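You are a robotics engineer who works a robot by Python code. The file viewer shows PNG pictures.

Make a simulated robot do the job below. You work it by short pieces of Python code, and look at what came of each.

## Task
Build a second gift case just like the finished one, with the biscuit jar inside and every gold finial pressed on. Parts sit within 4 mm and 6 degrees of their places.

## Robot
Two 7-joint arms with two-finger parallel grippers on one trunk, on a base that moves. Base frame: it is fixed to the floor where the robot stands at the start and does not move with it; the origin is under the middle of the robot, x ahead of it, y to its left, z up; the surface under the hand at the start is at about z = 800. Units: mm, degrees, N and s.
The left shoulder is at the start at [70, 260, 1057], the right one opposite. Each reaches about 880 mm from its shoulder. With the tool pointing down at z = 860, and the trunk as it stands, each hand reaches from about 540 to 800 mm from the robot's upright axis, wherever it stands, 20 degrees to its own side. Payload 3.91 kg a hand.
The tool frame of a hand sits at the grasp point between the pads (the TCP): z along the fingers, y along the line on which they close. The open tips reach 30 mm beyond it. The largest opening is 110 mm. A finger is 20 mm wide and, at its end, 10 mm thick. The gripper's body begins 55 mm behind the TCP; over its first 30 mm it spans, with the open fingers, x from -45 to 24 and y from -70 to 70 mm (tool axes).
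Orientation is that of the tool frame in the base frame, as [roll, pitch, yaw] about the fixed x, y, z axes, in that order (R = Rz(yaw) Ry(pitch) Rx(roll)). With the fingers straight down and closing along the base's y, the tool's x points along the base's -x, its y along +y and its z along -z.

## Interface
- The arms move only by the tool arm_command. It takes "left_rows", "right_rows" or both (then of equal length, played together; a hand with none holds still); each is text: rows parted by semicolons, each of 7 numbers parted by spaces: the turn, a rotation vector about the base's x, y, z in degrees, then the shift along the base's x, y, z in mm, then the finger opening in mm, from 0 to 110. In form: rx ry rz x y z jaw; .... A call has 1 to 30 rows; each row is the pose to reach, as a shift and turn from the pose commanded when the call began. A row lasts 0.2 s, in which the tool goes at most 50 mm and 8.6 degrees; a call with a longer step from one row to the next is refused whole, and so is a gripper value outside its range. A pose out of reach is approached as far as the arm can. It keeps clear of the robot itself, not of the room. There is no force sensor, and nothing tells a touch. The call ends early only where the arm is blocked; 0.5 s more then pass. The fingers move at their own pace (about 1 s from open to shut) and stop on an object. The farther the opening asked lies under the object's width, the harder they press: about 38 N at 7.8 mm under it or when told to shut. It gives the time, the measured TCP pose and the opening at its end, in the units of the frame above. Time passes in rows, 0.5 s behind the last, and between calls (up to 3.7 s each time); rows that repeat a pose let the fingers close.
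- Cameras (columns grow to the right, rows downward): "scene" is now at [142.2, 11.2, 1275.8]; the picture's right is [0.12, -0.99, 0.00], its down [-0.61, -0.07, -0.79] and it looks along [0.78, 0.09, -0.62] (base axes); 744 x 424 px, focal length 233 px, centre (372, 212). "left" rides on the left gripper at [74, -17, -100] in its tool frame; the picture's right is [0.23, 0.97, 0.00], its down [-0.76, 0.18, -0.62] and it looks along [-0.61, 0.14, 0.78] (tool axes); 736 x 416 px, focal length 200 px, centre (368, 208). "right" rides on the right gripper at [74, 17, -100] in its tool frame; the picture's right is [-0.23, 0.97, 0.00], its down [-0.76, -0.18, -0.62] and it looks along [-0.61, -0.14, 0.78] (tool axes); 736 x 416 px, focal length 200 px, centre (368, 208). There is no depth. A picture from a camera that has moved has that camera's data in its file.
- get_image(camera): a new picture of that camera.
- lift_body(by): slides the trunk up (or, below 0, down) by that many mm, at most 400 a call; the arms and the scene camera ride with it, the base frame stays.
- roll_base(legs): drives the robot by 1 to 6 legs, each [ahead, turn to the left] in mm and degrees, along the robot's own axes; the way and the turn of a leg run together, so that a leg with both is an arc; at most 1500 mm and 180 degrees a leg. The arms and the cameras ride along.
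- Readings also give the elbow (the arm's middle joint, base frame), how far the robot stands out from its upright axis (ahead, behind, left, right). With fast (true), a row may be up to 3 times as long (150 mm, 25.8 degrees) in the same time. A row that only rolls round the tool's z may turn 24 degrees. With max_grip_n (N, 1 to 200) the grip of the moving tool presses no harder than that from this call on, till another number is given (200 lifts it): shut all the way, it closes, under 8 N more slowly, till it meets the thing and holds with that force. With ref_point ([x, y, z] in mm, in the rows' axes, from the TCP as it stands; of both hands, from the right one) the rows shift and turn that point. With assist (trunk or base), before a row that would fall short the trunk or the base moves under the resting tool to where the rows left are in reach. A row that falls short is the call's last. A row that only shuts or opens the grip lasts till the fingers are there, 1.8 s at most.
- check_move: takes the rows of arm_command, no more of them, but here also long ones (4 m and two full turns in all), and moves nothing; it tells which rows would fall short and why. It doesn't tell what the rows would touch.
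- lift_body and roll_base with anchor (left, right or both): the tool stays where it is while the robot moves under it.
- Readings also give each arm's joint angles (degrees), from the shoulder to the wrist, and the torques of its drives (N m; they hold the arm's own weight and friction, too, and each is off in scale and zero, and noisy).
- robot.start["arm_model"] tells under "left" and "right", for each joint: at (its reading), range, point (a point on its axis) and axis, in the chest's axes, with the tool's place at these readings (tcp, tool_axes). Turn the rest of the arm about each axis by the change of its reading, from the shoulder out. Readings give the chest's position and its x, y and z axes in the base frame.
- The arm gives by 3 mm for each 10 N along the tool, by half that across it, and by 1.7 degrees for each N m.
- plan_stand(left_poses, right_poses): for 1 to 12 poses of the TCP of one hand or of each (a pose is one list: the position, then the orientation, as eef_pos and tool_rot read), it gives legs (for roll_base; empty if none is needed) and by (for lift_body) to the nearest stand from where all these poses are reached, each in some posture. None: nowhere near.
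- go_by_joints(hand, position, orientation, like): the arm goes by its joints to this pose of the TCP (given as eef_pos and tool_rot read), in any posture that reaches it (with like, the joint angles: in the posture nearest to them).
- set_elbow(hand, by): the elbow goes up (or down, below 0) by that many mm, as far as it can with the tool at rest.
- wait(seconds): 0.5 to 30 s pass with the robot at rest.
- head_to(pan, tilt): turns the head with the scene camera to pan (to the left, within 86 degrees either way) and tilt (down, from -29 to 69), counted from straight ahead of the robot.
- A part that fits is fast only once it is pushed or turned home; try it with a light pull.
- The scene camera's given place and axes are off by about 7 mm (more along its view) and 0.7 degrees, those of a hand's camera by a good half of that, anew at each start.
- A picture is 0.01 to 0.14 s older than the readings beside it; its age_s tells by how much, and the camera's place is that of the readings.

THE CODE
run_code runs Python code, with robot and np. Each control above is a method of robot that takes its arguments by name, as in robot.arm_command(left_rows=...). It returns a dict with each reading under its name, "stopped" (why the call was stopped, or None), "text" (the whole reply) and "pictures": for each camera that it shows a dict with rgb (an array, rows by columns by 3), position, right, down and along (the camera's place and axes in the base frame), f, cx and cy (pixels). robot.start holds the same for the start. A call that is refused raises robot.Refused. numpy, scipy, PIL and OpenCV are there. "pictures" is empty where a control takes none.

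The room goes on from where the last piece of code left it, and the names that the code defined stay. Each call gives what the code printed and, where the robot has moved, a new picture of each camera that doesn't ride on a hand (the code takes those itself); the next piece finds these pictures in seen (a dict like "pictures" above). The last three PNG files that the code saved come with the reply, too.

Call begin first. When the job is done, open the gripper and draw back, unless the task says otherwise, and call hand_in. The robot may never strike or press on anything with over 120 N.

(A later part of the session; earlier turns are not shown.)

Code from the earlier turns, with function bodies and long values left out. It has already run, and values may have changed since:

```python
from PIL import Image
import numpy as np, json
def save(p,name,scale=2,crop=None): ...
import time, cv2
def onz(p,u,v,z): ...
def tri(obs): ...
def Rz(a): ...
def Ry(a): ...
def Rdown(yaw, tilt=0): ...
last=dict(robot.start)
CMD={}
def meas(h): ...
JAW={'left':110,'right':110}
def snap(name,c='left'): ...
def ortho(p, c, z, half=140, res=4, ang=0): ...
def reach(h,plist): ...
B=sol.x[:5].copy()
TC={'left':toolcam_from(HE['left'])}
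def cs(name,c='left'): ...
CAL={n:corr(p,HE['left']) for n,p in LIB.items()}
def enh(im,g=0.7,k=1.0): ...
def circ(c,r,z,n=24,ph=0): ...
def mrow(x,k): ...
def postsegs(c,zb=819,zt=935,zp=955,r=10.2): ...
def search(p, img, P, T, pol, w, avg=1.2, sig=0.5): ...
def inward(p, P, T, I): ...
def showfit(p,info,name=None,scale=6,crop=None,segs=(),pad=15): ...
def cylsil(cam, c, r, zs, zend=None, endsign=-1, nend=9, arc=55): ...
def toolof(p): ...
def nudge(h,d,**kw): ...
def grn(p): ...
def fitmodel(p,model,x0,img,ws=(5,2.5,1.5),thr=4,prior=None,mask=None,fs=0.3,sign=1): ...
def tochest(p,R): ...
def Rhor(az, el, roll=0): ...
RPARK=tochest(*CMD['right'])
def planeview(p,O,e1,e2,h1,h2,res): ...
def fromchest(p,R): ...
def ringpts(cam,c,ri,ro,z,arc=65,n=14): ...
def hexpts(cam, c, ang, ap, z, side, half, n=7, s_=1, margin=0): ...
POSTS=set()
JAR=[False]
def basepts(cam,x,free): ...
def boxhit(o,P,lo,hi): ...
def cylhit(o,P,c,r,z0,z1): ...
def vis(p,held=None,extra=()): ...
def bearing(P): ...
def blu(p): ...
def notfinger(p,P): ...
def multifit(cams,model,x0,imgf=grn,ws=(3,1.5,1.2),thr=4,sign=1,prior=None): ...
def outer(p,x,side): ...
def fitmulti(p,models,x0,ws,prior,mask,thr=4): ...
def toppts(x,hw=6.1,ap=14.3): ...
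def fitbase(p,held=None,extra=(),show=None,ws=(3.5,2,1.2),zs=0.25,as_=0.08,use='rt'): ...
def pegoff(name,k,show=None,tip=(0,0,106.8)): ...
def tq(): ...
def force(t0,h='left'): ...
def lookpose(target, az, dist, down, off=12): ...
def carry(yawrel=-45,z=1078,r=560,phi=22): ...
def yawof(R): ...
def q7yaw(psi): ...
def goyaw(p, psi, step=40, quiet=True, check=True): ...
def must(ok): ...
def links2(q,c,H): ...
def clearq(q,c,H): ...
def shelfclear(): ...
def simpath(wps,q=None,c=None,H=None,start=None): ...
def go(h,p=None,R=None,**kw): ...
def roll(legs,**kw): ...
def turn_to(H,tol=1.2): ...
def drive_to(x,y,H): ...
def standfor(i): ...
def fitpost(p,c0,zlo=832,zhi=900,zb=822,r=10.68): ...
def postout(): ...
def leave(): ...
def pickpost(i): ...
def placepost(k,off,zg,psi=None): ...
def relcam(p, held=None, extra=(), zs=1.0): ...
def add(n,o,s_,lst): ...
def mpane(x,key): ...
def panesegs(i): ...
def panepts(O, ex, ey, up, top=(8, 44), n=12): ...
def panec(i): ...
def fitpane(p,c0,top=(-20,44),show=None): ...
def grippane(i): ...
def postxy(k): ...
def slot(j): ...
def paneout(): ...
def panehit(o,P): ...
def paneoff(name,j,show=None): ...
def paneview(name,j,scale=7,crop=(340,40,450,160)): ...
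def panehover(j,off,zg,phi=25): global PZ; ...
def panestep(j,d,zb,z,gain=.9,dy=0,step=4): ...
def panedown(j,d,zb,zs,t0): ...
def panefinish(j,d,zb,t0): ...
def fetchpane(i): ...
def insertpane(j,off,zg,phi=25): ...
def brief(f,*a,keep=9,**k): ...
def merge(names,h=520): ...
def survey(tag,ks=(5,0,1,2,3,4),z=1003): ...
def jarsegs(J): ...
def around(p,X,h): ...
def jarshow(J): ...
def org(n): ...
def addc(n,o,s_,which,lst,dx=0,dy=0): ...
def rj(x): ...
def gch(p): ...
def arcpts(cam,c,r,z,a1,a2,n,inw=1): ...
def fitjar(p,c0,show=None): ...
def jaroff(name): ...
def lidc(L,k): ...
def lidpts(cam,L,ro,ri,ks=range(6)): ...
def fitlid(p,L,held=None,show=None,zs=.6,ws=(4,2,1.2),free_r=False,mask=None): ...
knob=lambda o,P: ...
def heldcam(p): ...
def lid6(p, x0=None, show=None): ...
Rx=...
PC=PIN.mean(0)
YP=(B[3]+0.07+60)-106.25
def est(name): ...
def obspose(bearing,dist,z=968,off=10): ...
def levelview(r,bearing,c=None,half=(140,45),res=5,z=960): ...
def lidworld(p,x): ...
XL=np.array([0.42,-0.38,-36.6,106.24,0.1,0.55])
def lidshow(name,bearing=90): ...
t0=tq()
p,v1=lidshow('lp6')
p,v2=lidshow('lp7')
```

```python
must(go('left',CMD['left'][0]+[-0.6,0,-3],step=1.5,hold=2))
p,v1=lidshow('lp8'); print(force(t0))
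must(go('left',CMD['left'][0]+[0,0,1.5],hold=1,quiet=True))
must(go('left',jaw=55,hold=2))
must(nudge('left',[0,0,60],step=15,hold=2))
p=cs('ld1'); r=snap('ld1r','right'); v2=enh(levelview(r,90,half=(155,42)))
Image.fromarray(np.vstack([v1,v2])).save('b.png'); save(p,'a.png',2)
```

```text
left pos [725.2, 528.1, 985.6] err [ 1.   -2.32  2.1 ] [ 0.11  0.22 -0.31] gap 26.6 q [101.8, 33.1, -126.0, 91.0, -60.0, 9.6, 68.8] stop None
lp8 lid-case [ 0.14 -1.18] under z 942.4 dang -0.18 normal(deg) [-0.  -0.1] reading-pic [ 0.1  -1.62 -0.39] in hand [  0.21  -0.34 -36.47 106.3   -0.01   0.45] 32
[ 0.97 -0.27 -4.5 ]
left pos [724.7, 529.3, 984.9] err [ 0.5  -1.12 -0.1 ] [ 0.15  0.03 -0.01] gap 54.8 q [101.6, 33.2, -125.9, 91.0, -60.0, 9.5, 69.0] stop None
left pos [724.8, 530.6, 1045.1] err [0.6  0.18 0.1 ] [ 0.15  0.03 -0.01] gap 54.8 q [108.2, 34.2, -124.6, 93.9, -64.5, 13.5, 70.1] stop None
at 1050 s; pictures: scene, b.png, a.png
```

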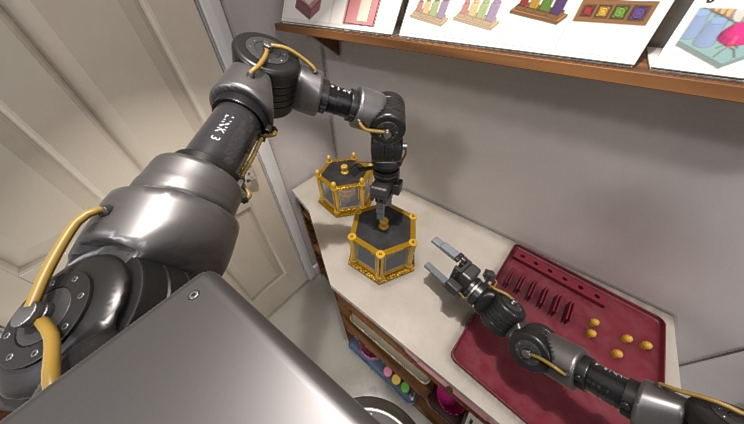

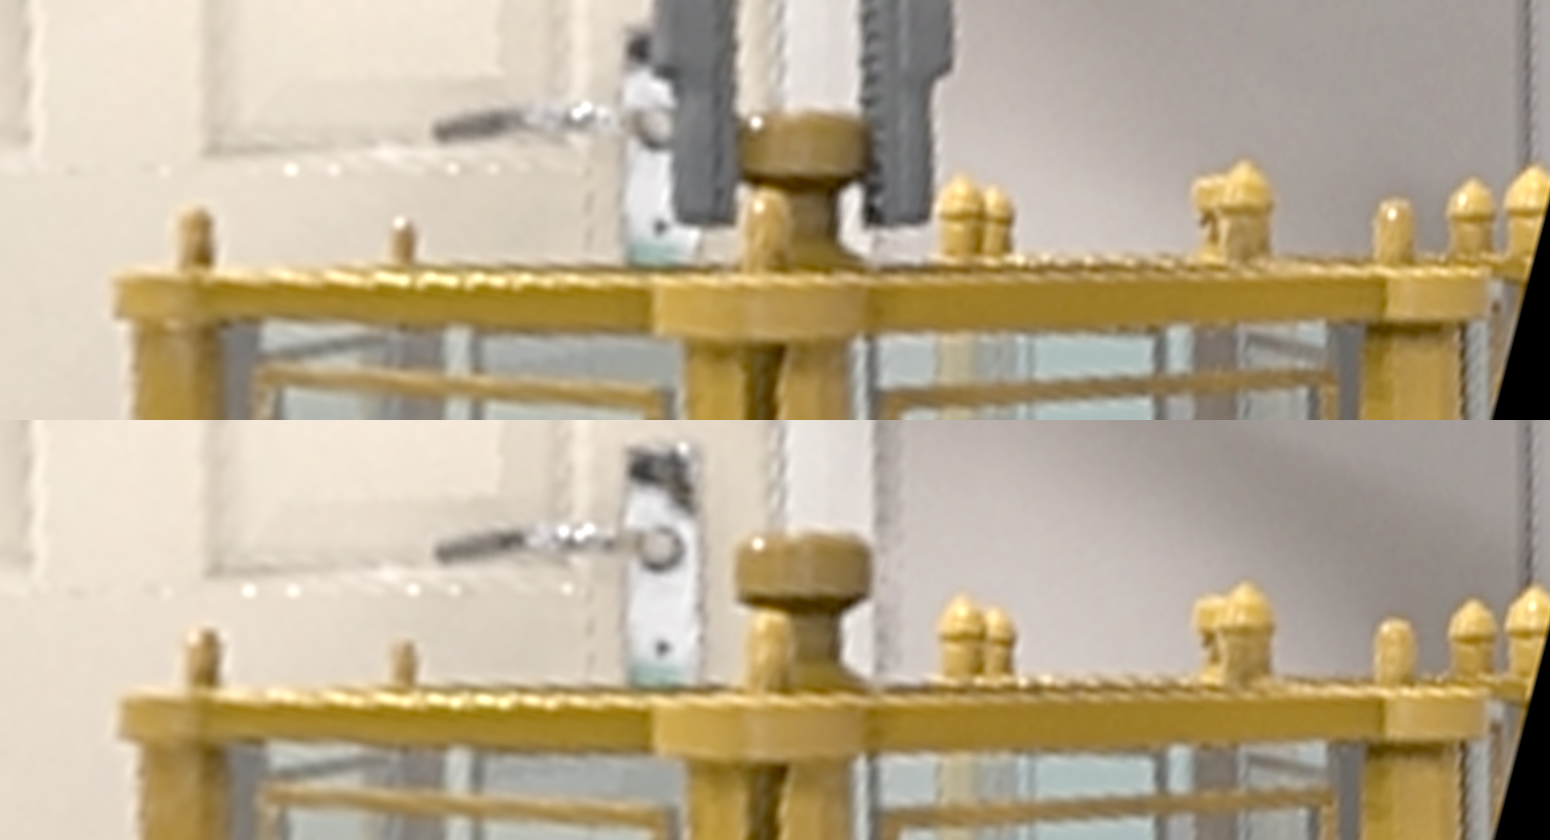

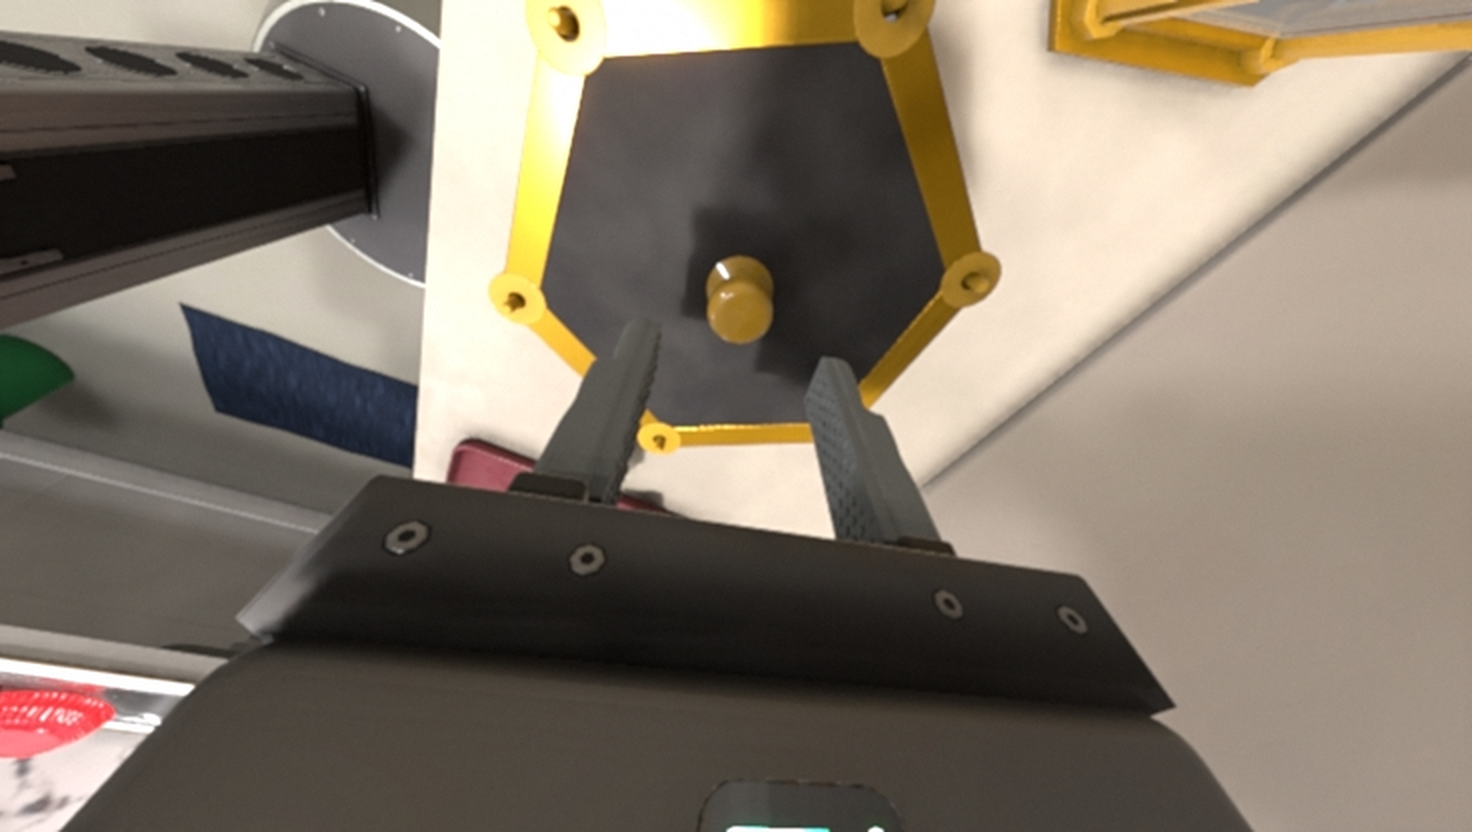

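```python
LL=np.array([PC[0],PC[1],B[3]+.07,109.9,949.0])
JAR[0]=False; POSTS_=list(POSTS)
def vis2(p,held=None,L=None,done=()):
    L=LL if L is None else L
    tp,tR=toolof(p); o=TC[p['cam']][0]; g=p.get('gap',last[p['cam']+'_finger_gap'])/2; p['gap']=g*2
    def m(P):
        Q=(P-tp)@tR; hid=boxhit(o,Q,(-13,g-3,-60),(13,g+19,34))|boxhit(o,Q,(-13,-g-19,-60),(13,-g+3,34))|boxhit(o,Q,(-48,-75,-200),(27,75,-50))
        if held is not None: hid|=boxhit(o,Q,*held)
        hid|=cylhit(p['position'],P,L,17,L[4]+.5,L[4]+28)
        for k in range(6):
            hid|=cylhit(p['position'],P,lidc(L,k),*((11.5,L[4]+.2,L[4]+38) if k in done else (4.6,L[4]+.2,L[4]+12)))
        return ~hid
    return m
P,R=CMD['right']; must(go('right',P-R[:,2]*90+[0,0,40],R,quiet=True))
must(go('right',(620,100,1100),Rhor(75,0,90),quiet=True)); must(go('right',*fromchest(*RPARK)))
must(go('left',np.r_[PC+Rz(YP)[:2,:2]@[-45,0],1060],Rdown(YP),jaw=100,hold=2))
p=cs('ld2'); L,rr,inf=fitlid(p,LL,show='b.png',mask=vis2(p),zs=1.5); print(L,rr,inf['n'],inf['mad']); save(p,'a.png',2)
```

```text
right pos [654.9, -39.2, 1180.8] err [-0.   -0.43  1.51] [-0.09  0.37 -0.29] gap 109.9 q [125.5, 33.3, -119.9, 109.9, -71.6, 24.8, 73.0] stop None
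left pos [714.9, 574.7, 1060.3] err [-1.44  0.41  0.3 ] [0.04 0.31 0.04] gap 100.5 q [110.9, 39.4, -125.8, 95.0, -66.8, 14.3, 65.2] stop None
[726.23 529.34 -33.46 109.9  949.15] [13.61  3.68] 21 0.05
at 1058 s; pictures: scene, b.png, a.png
```

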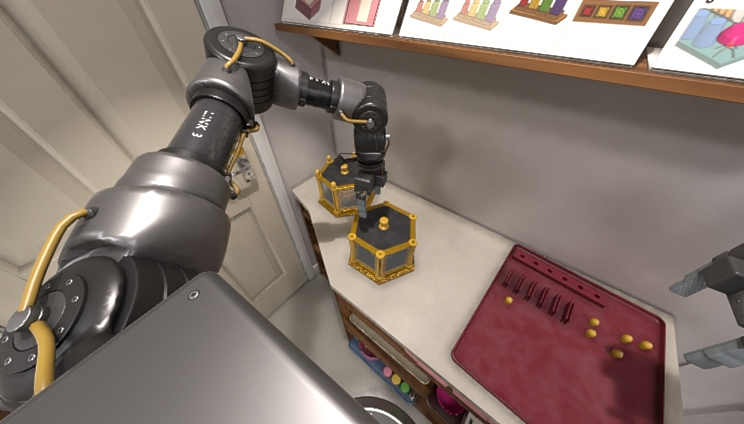

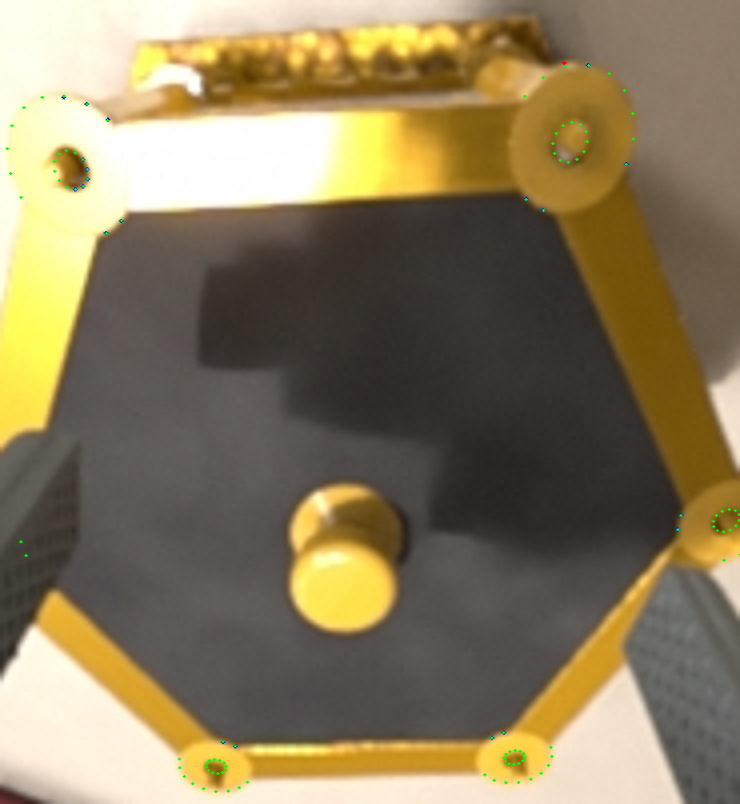

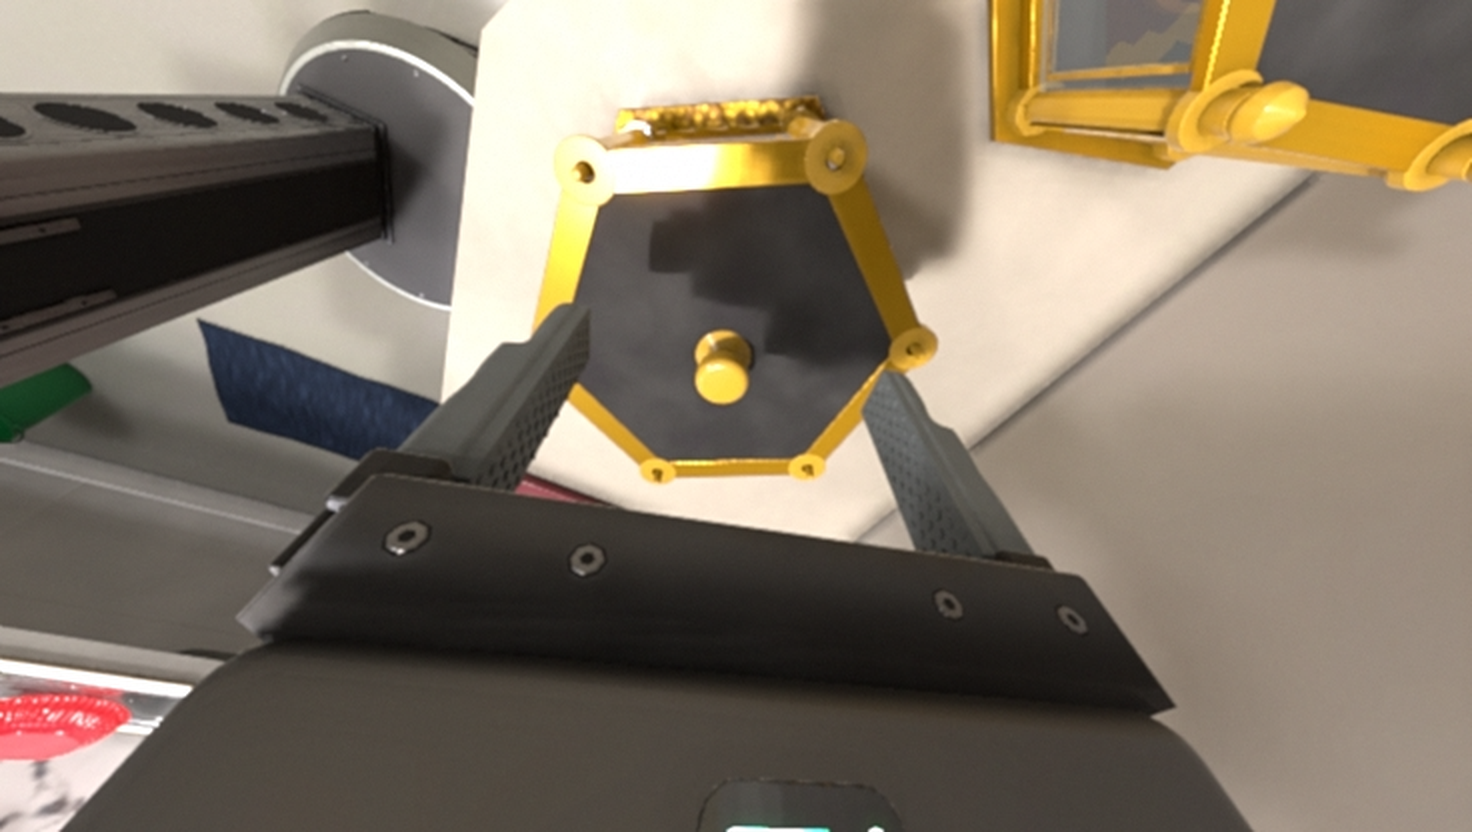

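```python
LL=L.copy()
leave(); drive_to(135,20,-33)
goyaw((700,-20,960),-45,step=35); must(go('left',hold=2))
p=cs('f0'); save(p,'a.png',2); print(shelfclear())
```

```text
stand (array([ 133.8,   18. , 1316.2]), np.float64(-32.25805077691031)) shelf 62
left pos [700.2, -16.8, 958.8] err [ 0.2  3.2 -1.2] [-0.   0.  -0.1] gap 100.5 q [94.2, 35.5, -117.2, 104.1, -65.1, -2.4, 144.4] stop None
59
at 1073 s; pictures: scene, a.png
```

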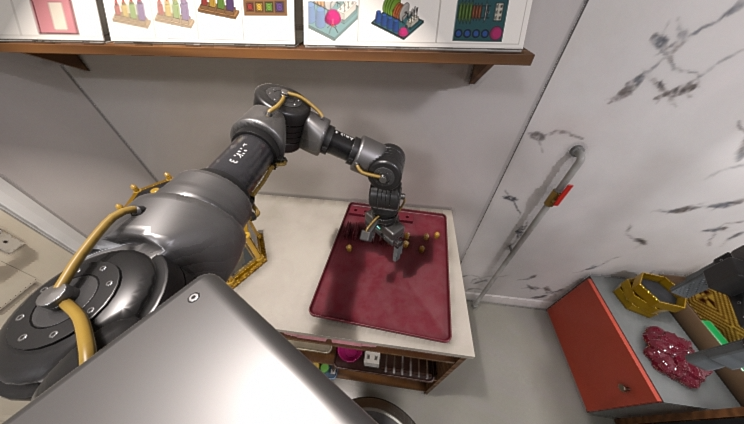

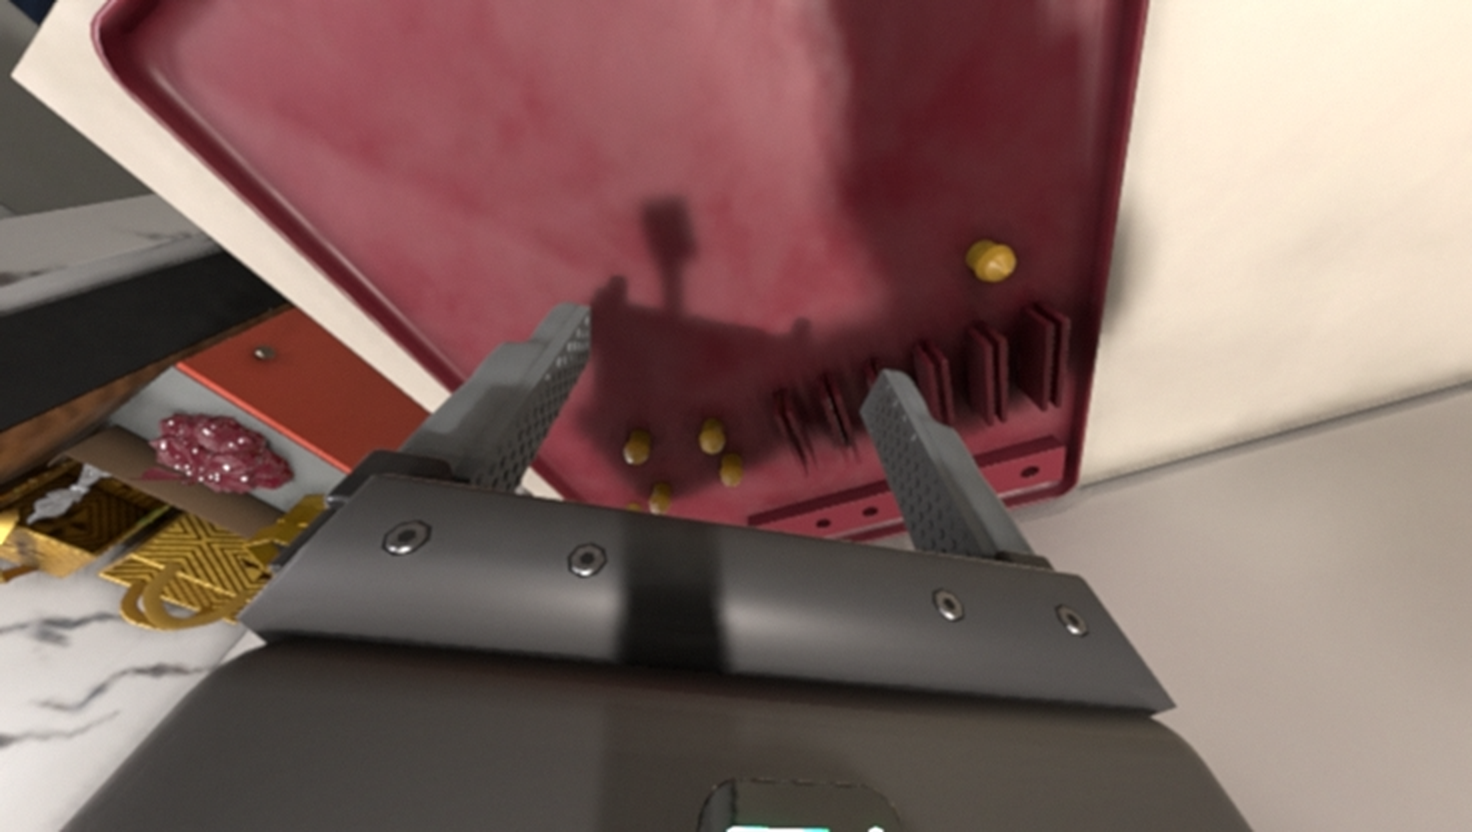

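```python
p=CAL['f0']
FIN=np.array([onz(p,u/2,v/2,824)[:2] for u,v in [(991,261),(711,436),(731,469),(636,447),(660,497)]]); print(FIN)
for az,dist,down in [(-45,170,25),(-50,180,20),(-30,180,25)]:
    P,R=lookpose(np.r_[FIN[1],822],az,dist,down,off=5); tip=P+R[:,2]*30
    print(az,P,tip,reach('left',[(P,R)]),simpath([(P,R)]))
```

```text
[[ 771.76  104.4 ]
 [ 796.84 -100.65]
 [ 835.16 -107.02]
 [ 775.46 -156.58]
 [ 831.98 -178.21]]
-45 [782.73 -61.52 909.48] [801.1  -79.89 894.48] (True, 'every row is in reach') (64, 27, np.float64(0.0), array([  66.17,   48.33, -120.31,  102.71,   26.42,  -41.95,   82.3 ]))
-50 [775.35 -47.51 909.28] [792.82 -68.34 896.61] (True, 'every row is in reach') (66, 29, np.float64(0.0), array([  60.56,   51.34, -117.98,  102.06,   34.94,  -32.7 ,   72.62]))
-30 [765.23 -61.98 913.7 ] [787.73 -74.97 898.7 ] (True, 'every row is in reach') (62, 3, np.float64(0.0), array([  78.86,   35.21, -143.94,  106.8 ,   36.02,  -67.25,  100.69]))
at 1073 s; pictures: scene
```

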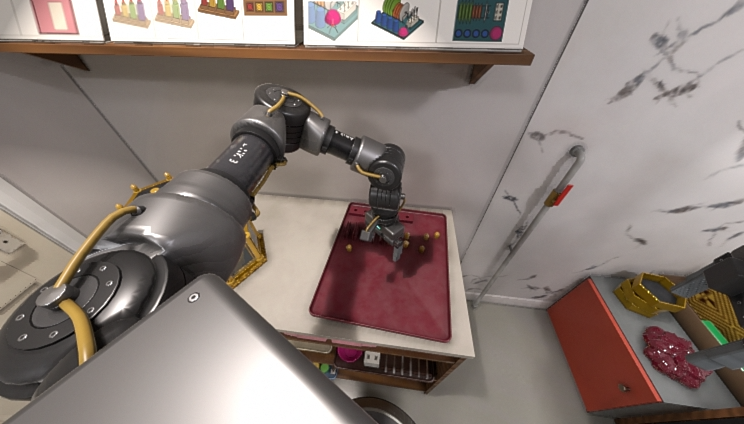

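```python
P,R=lookpose(np.r_[FIN[1],822],-48,150,24,off=5); print(P,P+R[:,2]*30)
must(go('left',P+[0,0,40],R,step=30,quiet=True)); must(go('left',P,R,step=20,hold=2))
p=cs('f1'); save(p,'a.png',2)
Image.fromarray(enh(levelview(p,-48,c=FIN[1],half=(30,30),res=16,z=824))).save('b.png')
```

```text
[796.01 -73.28 900.67] [813.56 -92.78 886.13]
left pos [795.7, -74.7, 900.6] err [-0.31 -1.42 -0.07] [-0.11 -0.03 -0.39] gap 100.5 q [64.9, 47.1, -118.3, 97.7, 24.9, -35.6, 82.2] stop None
at 1076 s; pictures: scene, a.png, b.png
```

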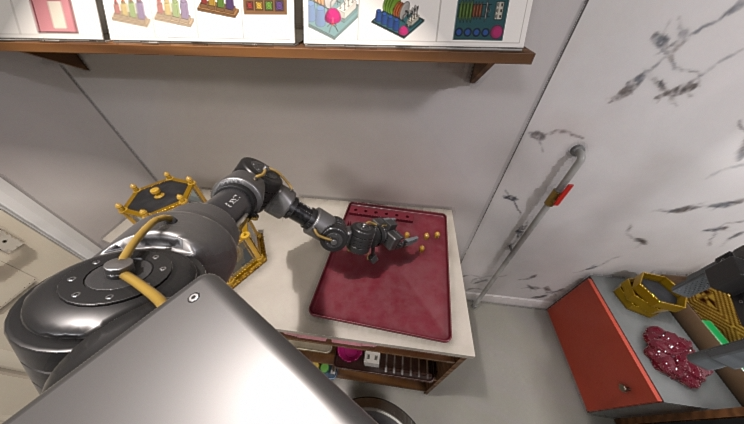

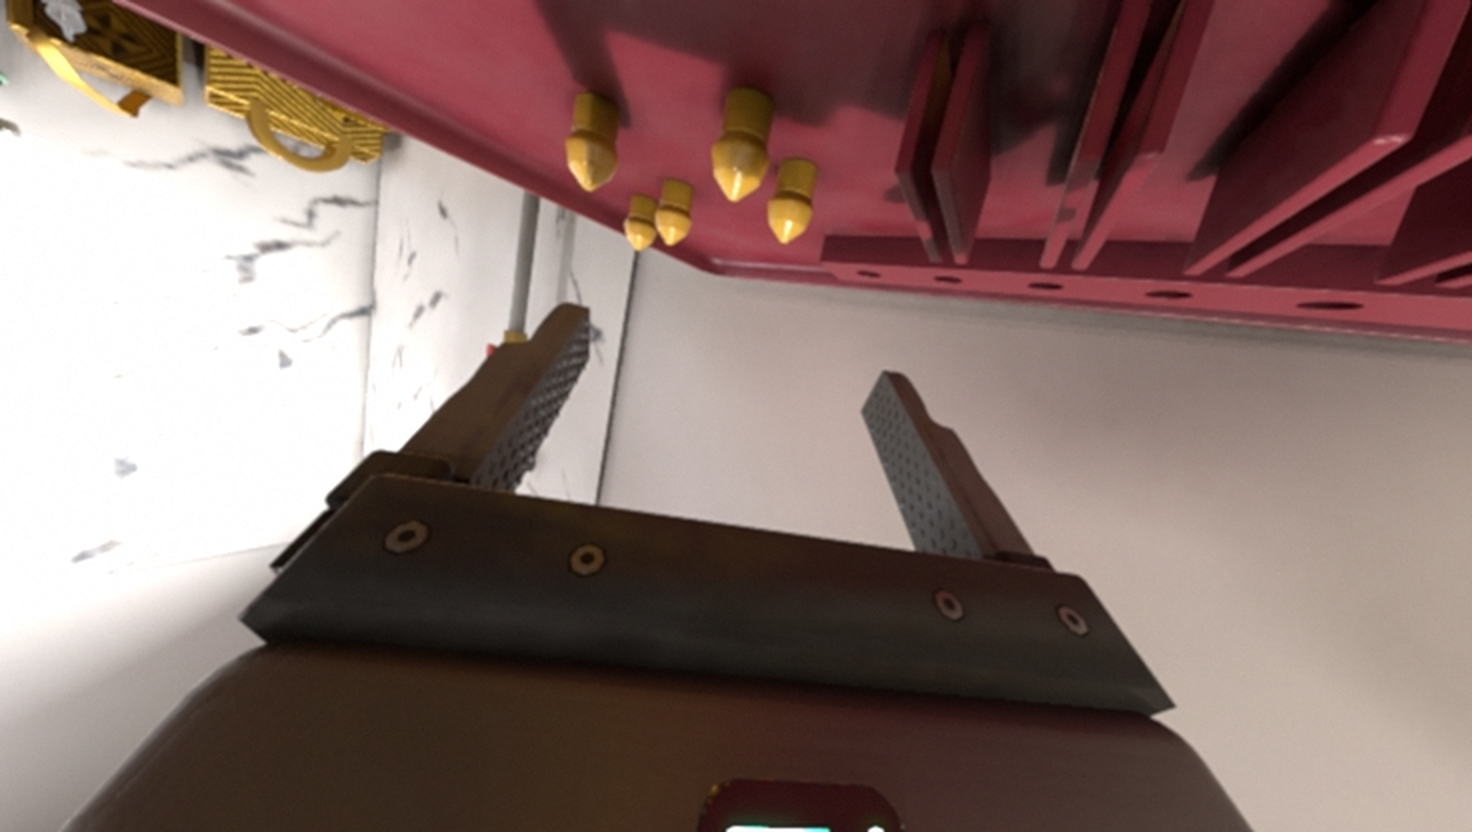

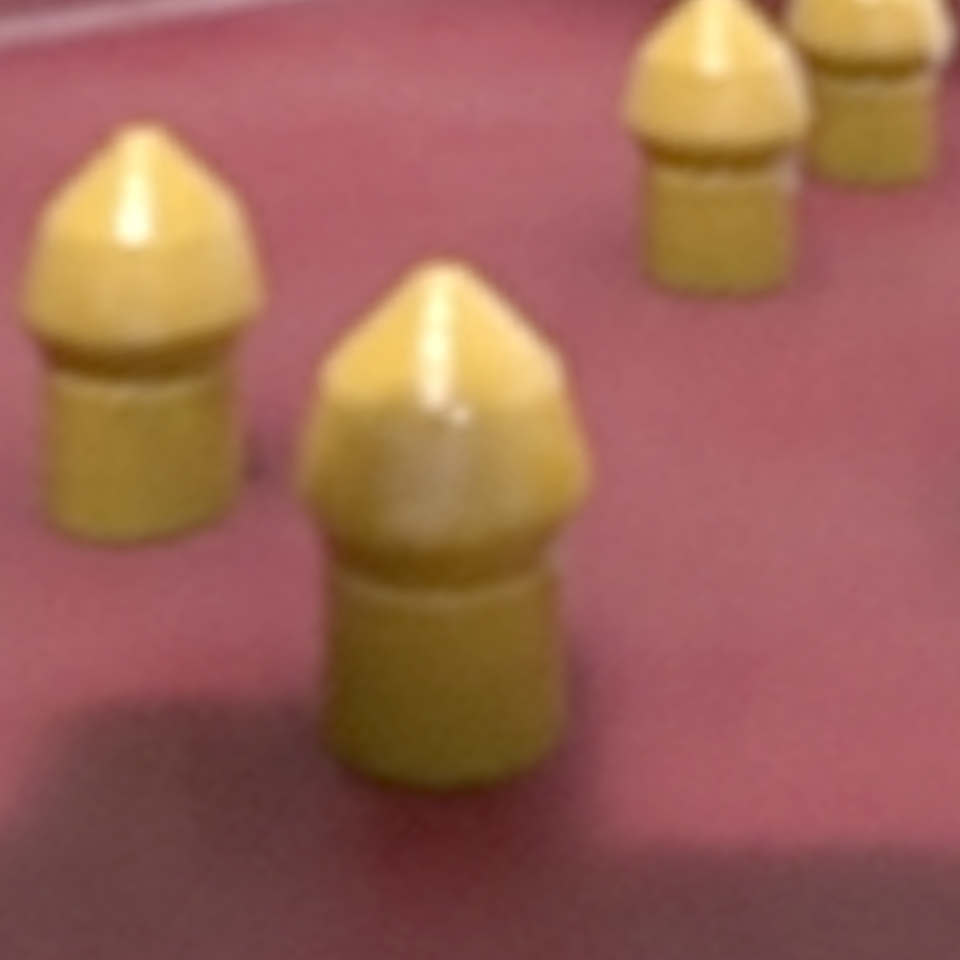

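```python
must(go('left',CMD['left'][0]+[0,0,50],quiet=True))
must(go('left',(830,-130,900),Rdown(-50),hold=2)); p2=cs('f2')
must(go('left',(790,110,900),Rdown(-50),hold=2)); p3=cs('f3')
PROF=np.array([[7.6,0.2],[7.6,12],[9.3,16.5],[7.5,23],[1.0,30]])
def finpts(cam,c,tilt=(0,0),prof=None,bias=0,n=28):
    prof=PROF if prof is None else prof
    Rr=Ry(tilt[1])@Rx(tilt[0]); piv=np.array([0,0,16.5]); o=Rr.T@(cam-c-piv)+piv   # camera in the finial's frame
    v=piv-o; v/=np.linalg.norm(v); e1=np.cross(v,[0,0,1.]); e1/=np.linalg.norm(e1); e2=np.cross(e1,v)
    P=[];T=[];I=[]
    th=np.linspace(0,2*np.pi,n,endpoint=False)
    for t in th:
        d=np.cos(t)*e1+np.sin(t)*e2; h=d[:2]/max(1e-6,np.linalg.norm(d[:2]))
        C=np.c_[prof[:,:1]*h,prof[:,1]]; s=((C-o)@d)/((C-o)@v); j=s.argmax()
        P.append(C[j]+d*bias); T.append(np.cross(v,d)); I.append(-d)
    for s_ in (1,-1):
        for z in (1.5,4,6.5):
            C=np.r_[e1[:2]*s_*prof[0,0],z]
            # hidden by the bulb?
            tt=(prof[2,1]-o[2])/(C[2]-o[2]); q=o+tt*(C-o)
            if np.linalg.norm(q[:2])>prof[2,0]+.7: P.append(C+e1*s_*bias); T.append([0,0,1]); I.append(-e1*s_)
            else: P.append(P[0 if s_>0 else n//2]); T.append(T[0 if s_>0 else n//2]); I.append(I[0 if s_>0 else n//2])
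    return (np.array(P)-piv)@Rr.T+piv+c,np.array(T)@Rr.T,np.array(I)@Rr.T
def fitfin(p,c,show=None,z=806,zs=.5,img=None,mask=None,ws=(5,3,1.5)):
    m=lambda x:finpts(p['position'],x[:3],bias=x[3])
    x,inf=fitmulti(p,[(m,gch(p) if img is None else img,1)],[c[0],c[1],z,0],ws,lambda x:[(x[2]-z)*.15/zs,x[3]*.3],mask or vis2(p),thr=3)
    im=showfit(p,inf,show,8,pad=8); return x,inf,im
def tile(ims,name):
    H=max(i.shape[0] for i in ims); Image.fromarray(np.hstack([np.pad(i,((0,H-i.shape[0]),(0,4),(0,0))) for i in ims])).save(name)
p=CAL['f1']; F1=[onz(p,u/2,v/2,822.5)[:2] for u,v in [(740,155),(790,210),(591,152),(673,220),(640,228)]]
ims=[]
for c in F1:
    x,inf,im=fitfin(p,c,zs=.2); ims.append(im); print(x,inf['n'],inf['mad'])
tile(ims,'a.png'); save(p2,'b.png',2); save(p3,'c.png',2)
```

```text
left pos [830.1, -128.8, 898.4] err [ 0.1  1.2 -1.6] [-0.42  0.04 -0.1 ] gap 100.5 q [83.3, 8.9, -122.7, 38.5, -62.0, 21.3, 109.1] stop None
left pos [791.7, 109.9, 898.5] err [ 1.7 -0.1 -1.5] [-0.36 -0.04 -0.1 ] gap 100.5 q [85.4, 49.9, -117.2, 87.7, -59.0, -1.6, 110.1] stop None
[ 801.25 -103.01  806.04   -0.58] 28 0.24
[ 842.02 -110.56  805.89   -0.48] 34 0.28
[ 780.52 -160.21  805.79   -0.42] 23 0.24
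[ 840.13 -185.29  805.96   -0.5 ] 34 0.13
[ 847.31 -226.68  805.96   -1.  ] 30 0.33
at 1081 s; pictures: scene, a.png, b.png, c.png
```

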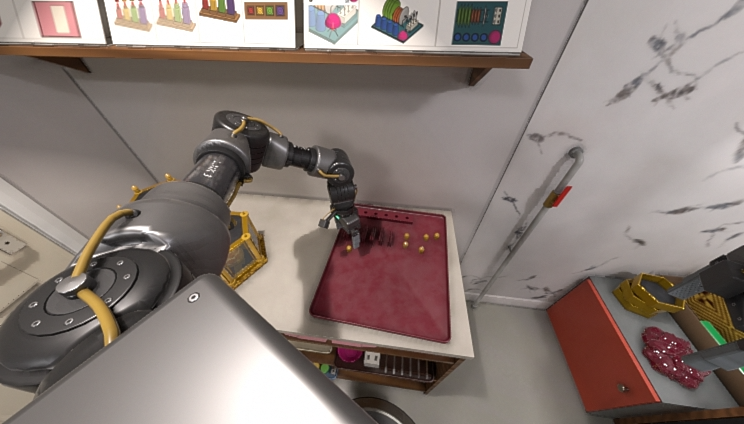

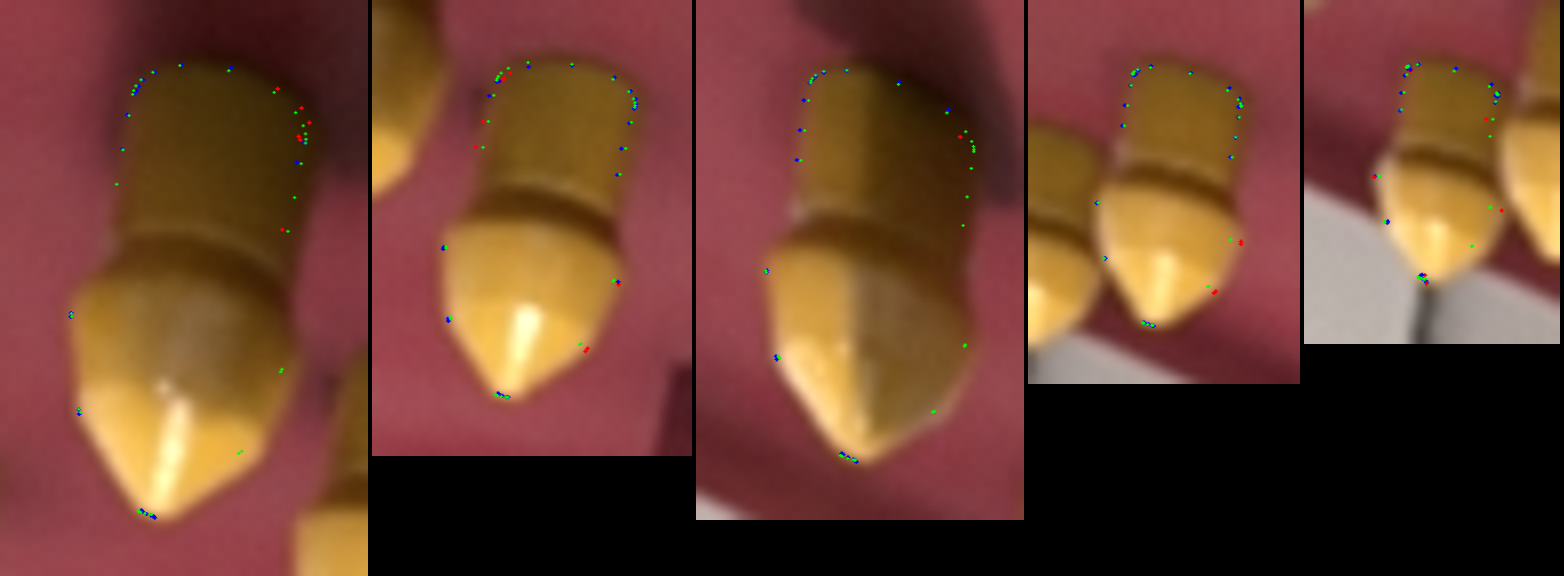

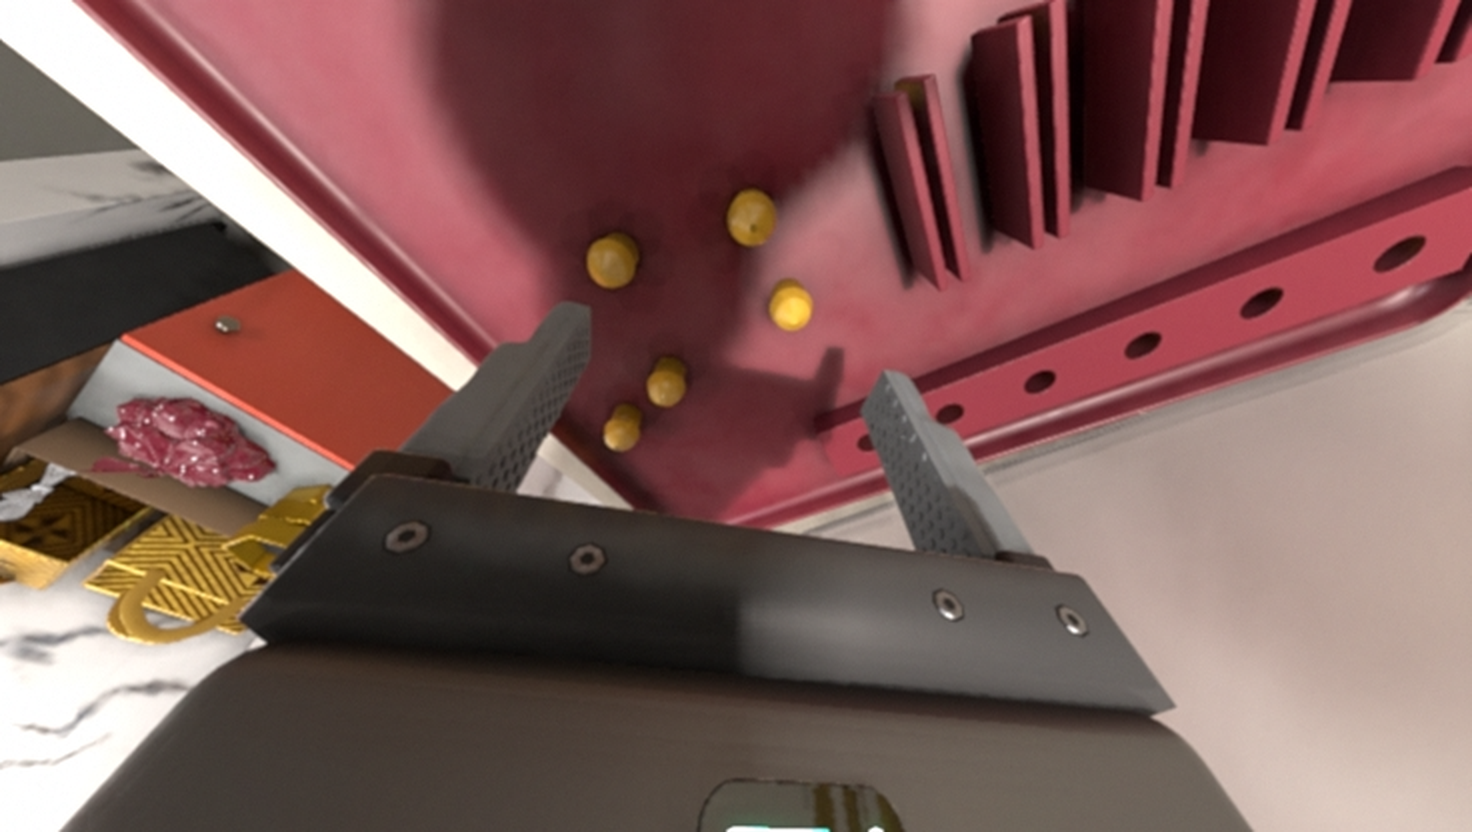

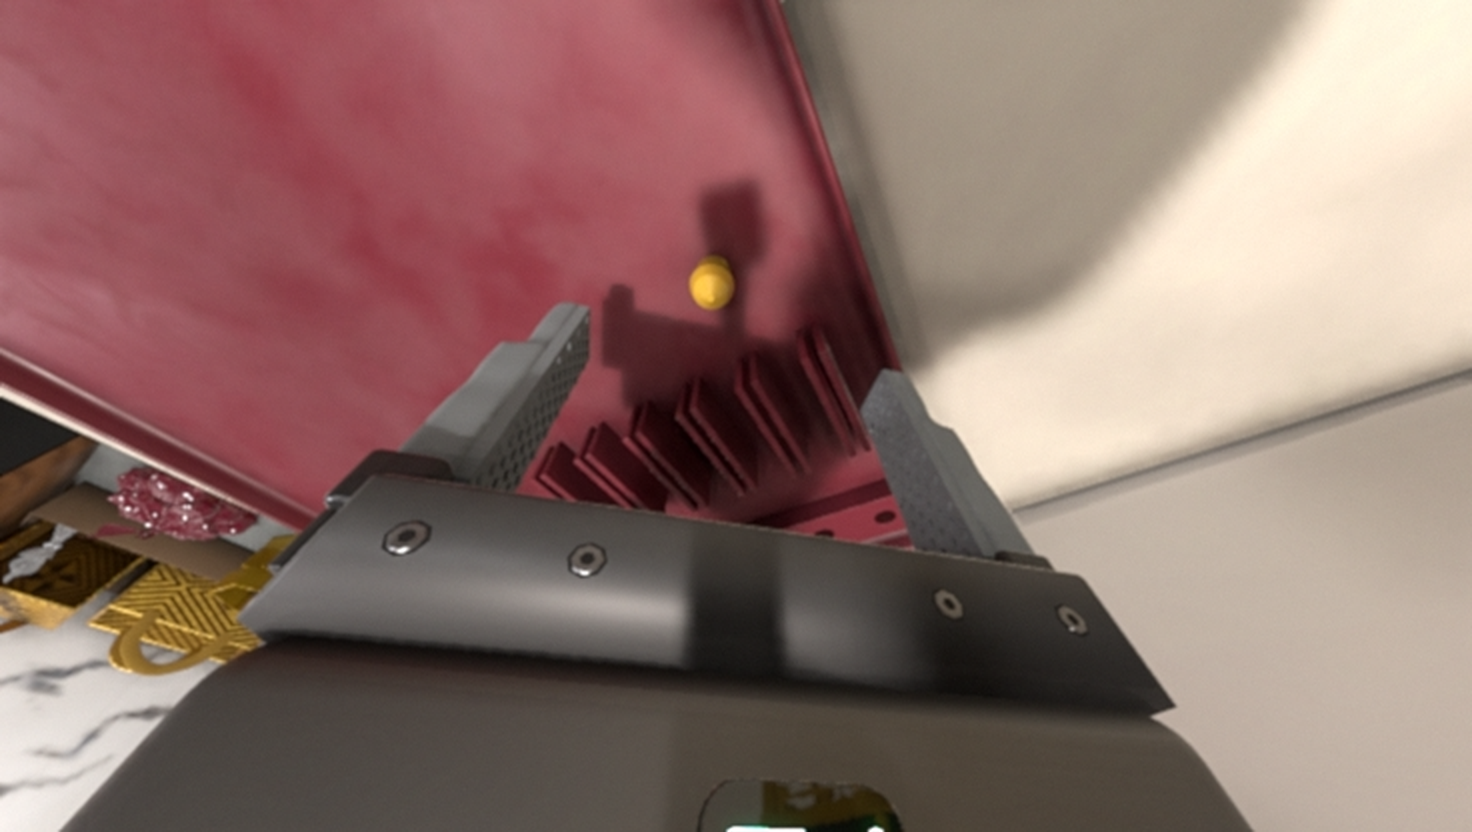

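```python
def ycol(p):
    if 'yc' not in p:
        x=np.sqrt(p['rgb'].astype(float))*16; p['yc']=(x[...,1]-x[...,2])
    return p['yc']
ims=[]
F1=np.array([[801.25,-103],[842,-110.5],[780.5,-160.2],[840.1,-185.3],[847.3,-226.7]])
for nm,cs_ in (('f1',F1),('f2',F1),('f3',[FIN[0]])):
    p=CAL[nm]
    for c in cs_:
        x,inf,im=fitfin(p,c,zs=.2,img=ycol(p)); x2,inf2,im2=fitfin(p,x[:2],zs=.2,ws=(2,1.2))
        print(nm,x,inf['n'],inf['mad'],'|',x2,inf2['n'],inf2['mad'])
        if nm!='f1': ims.append(im)
tile(ims,'a.png')
```

```text
f1 [ 801.58 -102.29  806.21   -0.12] 34 0.16 | [ 812.4  -113.74  798.94    1.23] 28 0.12
f1 [ 842.36 -110.37  805.96   -0.17] 34 0.18 | [ 842.03 -110.52  805.89   -0.51] 34 0.32
f1 [ 780.45 -159.37  806.15   -0.19] 34 0.15 | [ 780.54 -160.22  805.79   -0.4 ] 23 0.21
f1 [ 841.52 -186.12  806.12   -0.11] 31 0.14 | [ 840.06 -185.22  805.98   -0.52] 32 0.15
f1 [ 847.11 -224.88  805.96   -0.8 ] 33 0.24 | [ 847.26 -226.6   805.97   -1.02] 29 0.3
f2 [ 802.2  -103.96  806.      0.49] 33 0.13 | [ 802.97 -103.41  806.      0.32] 30 0.09
f2 [ 843.39 -110.57  805.98   -0.34] 34 0.28 | [ 842.9  -110.43  806.      0.09] 23 0.03
f2 [ 781.55 -160.04  805.98    1.03] 33 0.18 | [ 781.55 -159.95  805.97    0.39] 34 0.11
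f2 [ 840.84 -185.04  806.01    0.82] 34 0.22 | [ 840.8  -184.53  805.95    0.27] 34 0.19
f2 [ 848.86 -226.38  805.99    0.34] 31 0.27 | [ 848.91 -226.54  805.95    0.33] 34 0.1
f3 [776.29 106.75 805.99   0.34] 34 0.15 | [776.03 106.58 806.     0.22] 34 0.05
at 1081 s; pictures: a.png
```

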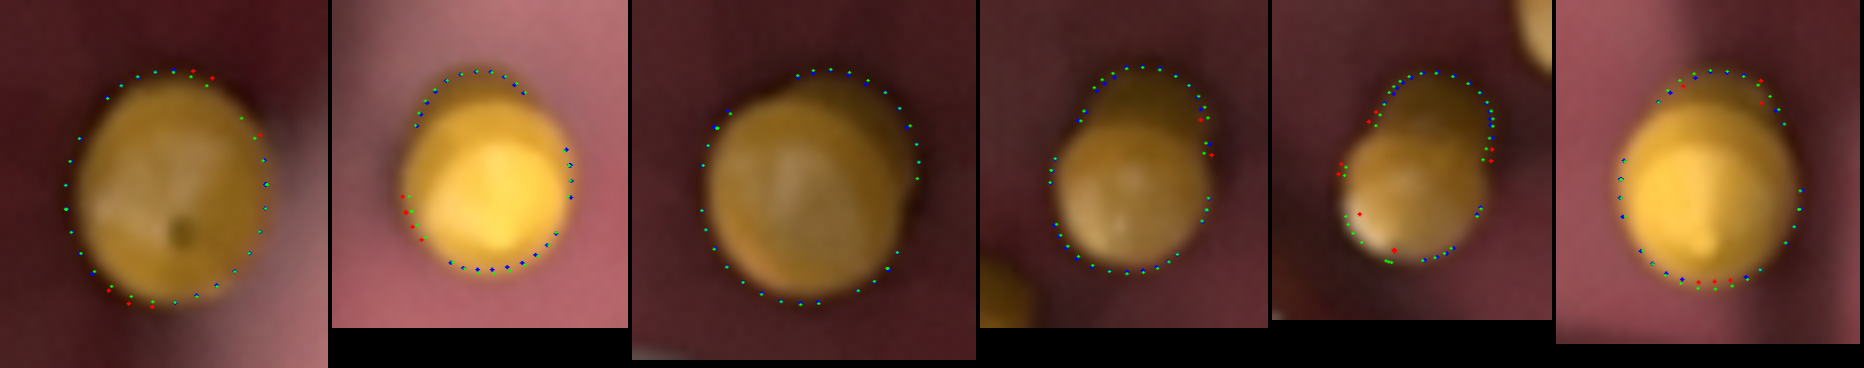

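```python
FINS=np.array([[776.1,106.6],[802.8,-103.5],[843,-110.5],[781.5,-160],[840.8,-184.6],[848.9,-226.5]])
a=ortho(CAL['f3'],FINS[0],806,half=80,res=4); b=ortho(CAL['f3'],FINS[0],845,half=80,res=4); c=ortho(CAL['f2'],(820,-140),806,half=110,res=3)
for im,res,cc in((a,4,FINS[0]),(b,4,FINS[0]),(c,3,(820,-140))):
    n=im.shape[0]
    for g in range(-100,101,20):
        q=int(n/2+g*res); cv2.line(im,(q,0),(q,n),(0,255,0) if g==0 else (120,120,120),1); cv2.line(im,(0,q),(n,q),(0,255,0) if g==0 else (120,120,120),1)
tile([a,b,c],'a.png')
print(tri([(CAL['f2'],875/2,97/2),(CAL['f1'],897/2,168/2)]),tri([(CAL['f2'],940/2,287/2),(CAL['f1'],940/2,260/2)]))
```

```text
(array([796.78, -49.06, 833.9 ]), [array([ 5. , -0.3]), array([-5.8, -2.6])]) (array([866.31, -55.45, 834.46]), [array([ 1.3, -0. ]), array([-1.1, -0.7])])
at 1081 s; pictures: a.png
```

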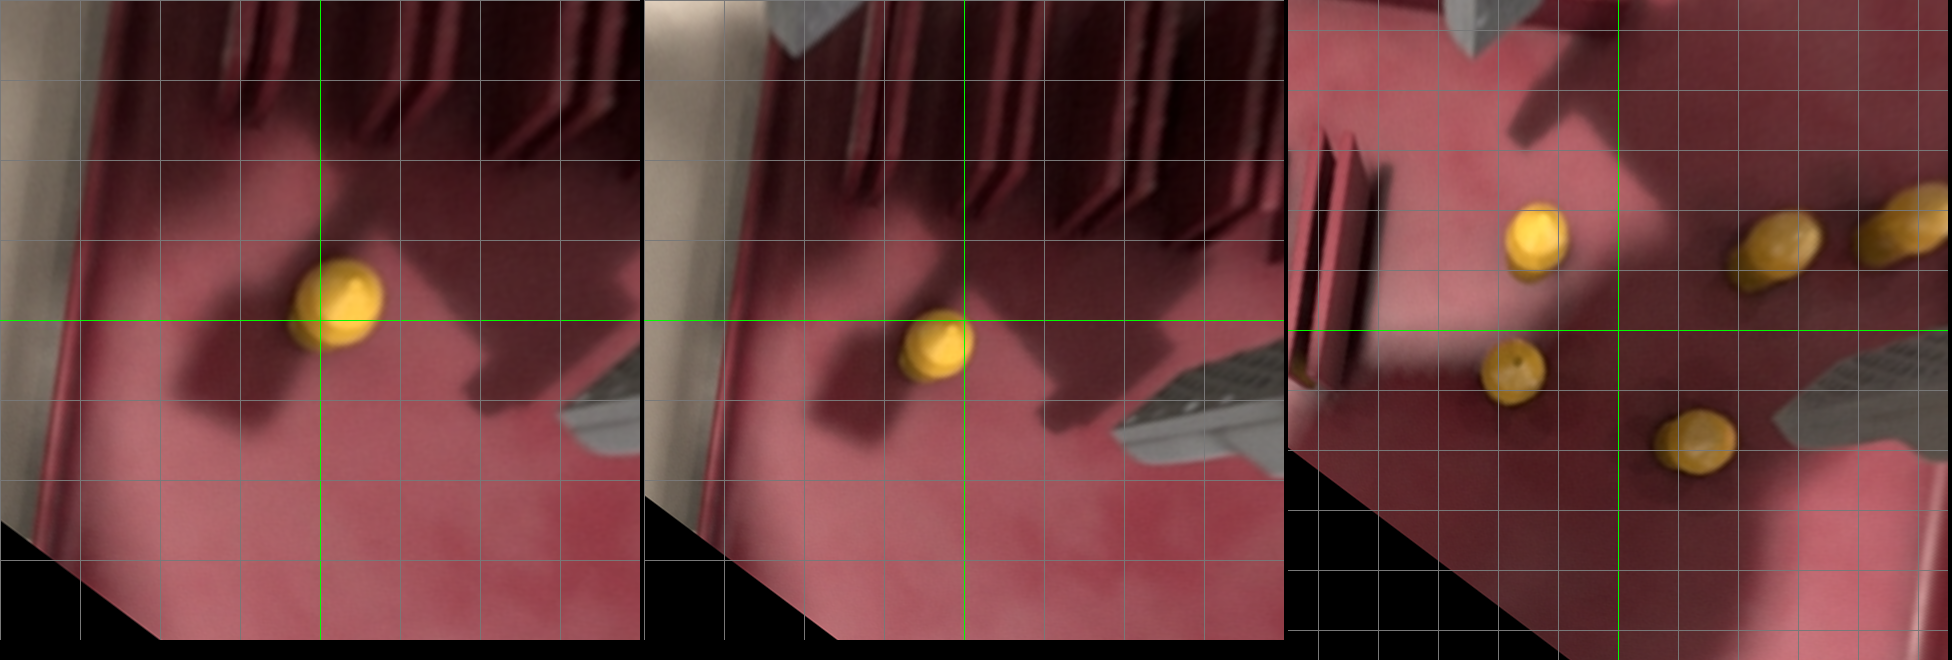

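```python
def seefin(name,c):
    p=cs(name); x,inf,im=fitfin(p,c,zs=.6,img=ycol(p)); x,inf,im=fitfin(p,x[:2],zs=.6,ws=(2,1.2))
    tp,tR=toolof(p); d=x[:2]-(tp+tR[:,2]*(tp[2]-822.5))[:2]
    print(name,x,inf['n'],inf['mad'],'off',d,'tool z',round(tp[2],1)); return x,d,im
def overfin(c,yaw,tag,jaw=38):
    P=CMD['left'][0]
    if P[2]<880: must(go('left',(P[0],P[1],885),quiet=True))
    JAW['left']=jaw; goyaw((c[0],c[1],915),yaw,step=35)
    must(go('left',(c[0],c[1],874),step=20,hold=2,quiet=True)); ims=[]
    x,d,im=seefin(tag+'a',c); ims.append(im); assert np.linalg.norm(d)<8 and np.linalg.norm(x[:2]-c)<5
    must(nudge('left',[.8*d[0],.8*d[1],-12],step=12,hold=2,quiet=True))
    x,d,im=seefin(tag+'b',x[:2]); ims.append(im); assert np.linalg.norm(d)<4
    must(nudge('left',[.7*d[0],.7*d[1],-19],step=10,hold=2,quiet=True))
    for i in range(5):
        x,d,im=seefin(tag+'c',x[:2])
        if np.linalg.norm(d)<.7: break
        assert np.linalg.norm(d)<4
        must(nudge('left',[.75*d[0],.75*d[1],0],hold=2,quiet=True))
    ims.append(im); return x,d,ims
x,d,ims=overfin(FINS[0],-45,'g0'); tile(ims,'b.png'); save(CAL['g0c'],'a.png',2)
```

```text
g0a [777.02 107.03 805.89   0.28] 31 0.09 off [ 1.58 -0.  ] tool z 873.6
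g0b [776.74 107.48 805.62   0.26] 33 0.15 off [-0.08 -0.05] tool z 861.4
g0c [775.77 105.34 805.78   0.12] 34 0.2 off [0.63 0.56] tool z 841.4
g0c [775.81 106.95 805.74   0.02] 32 0.23 off [ 0.02 -0.08] tool z 841.5
at 1086 s; pictures: scene, b.png, a.png
```

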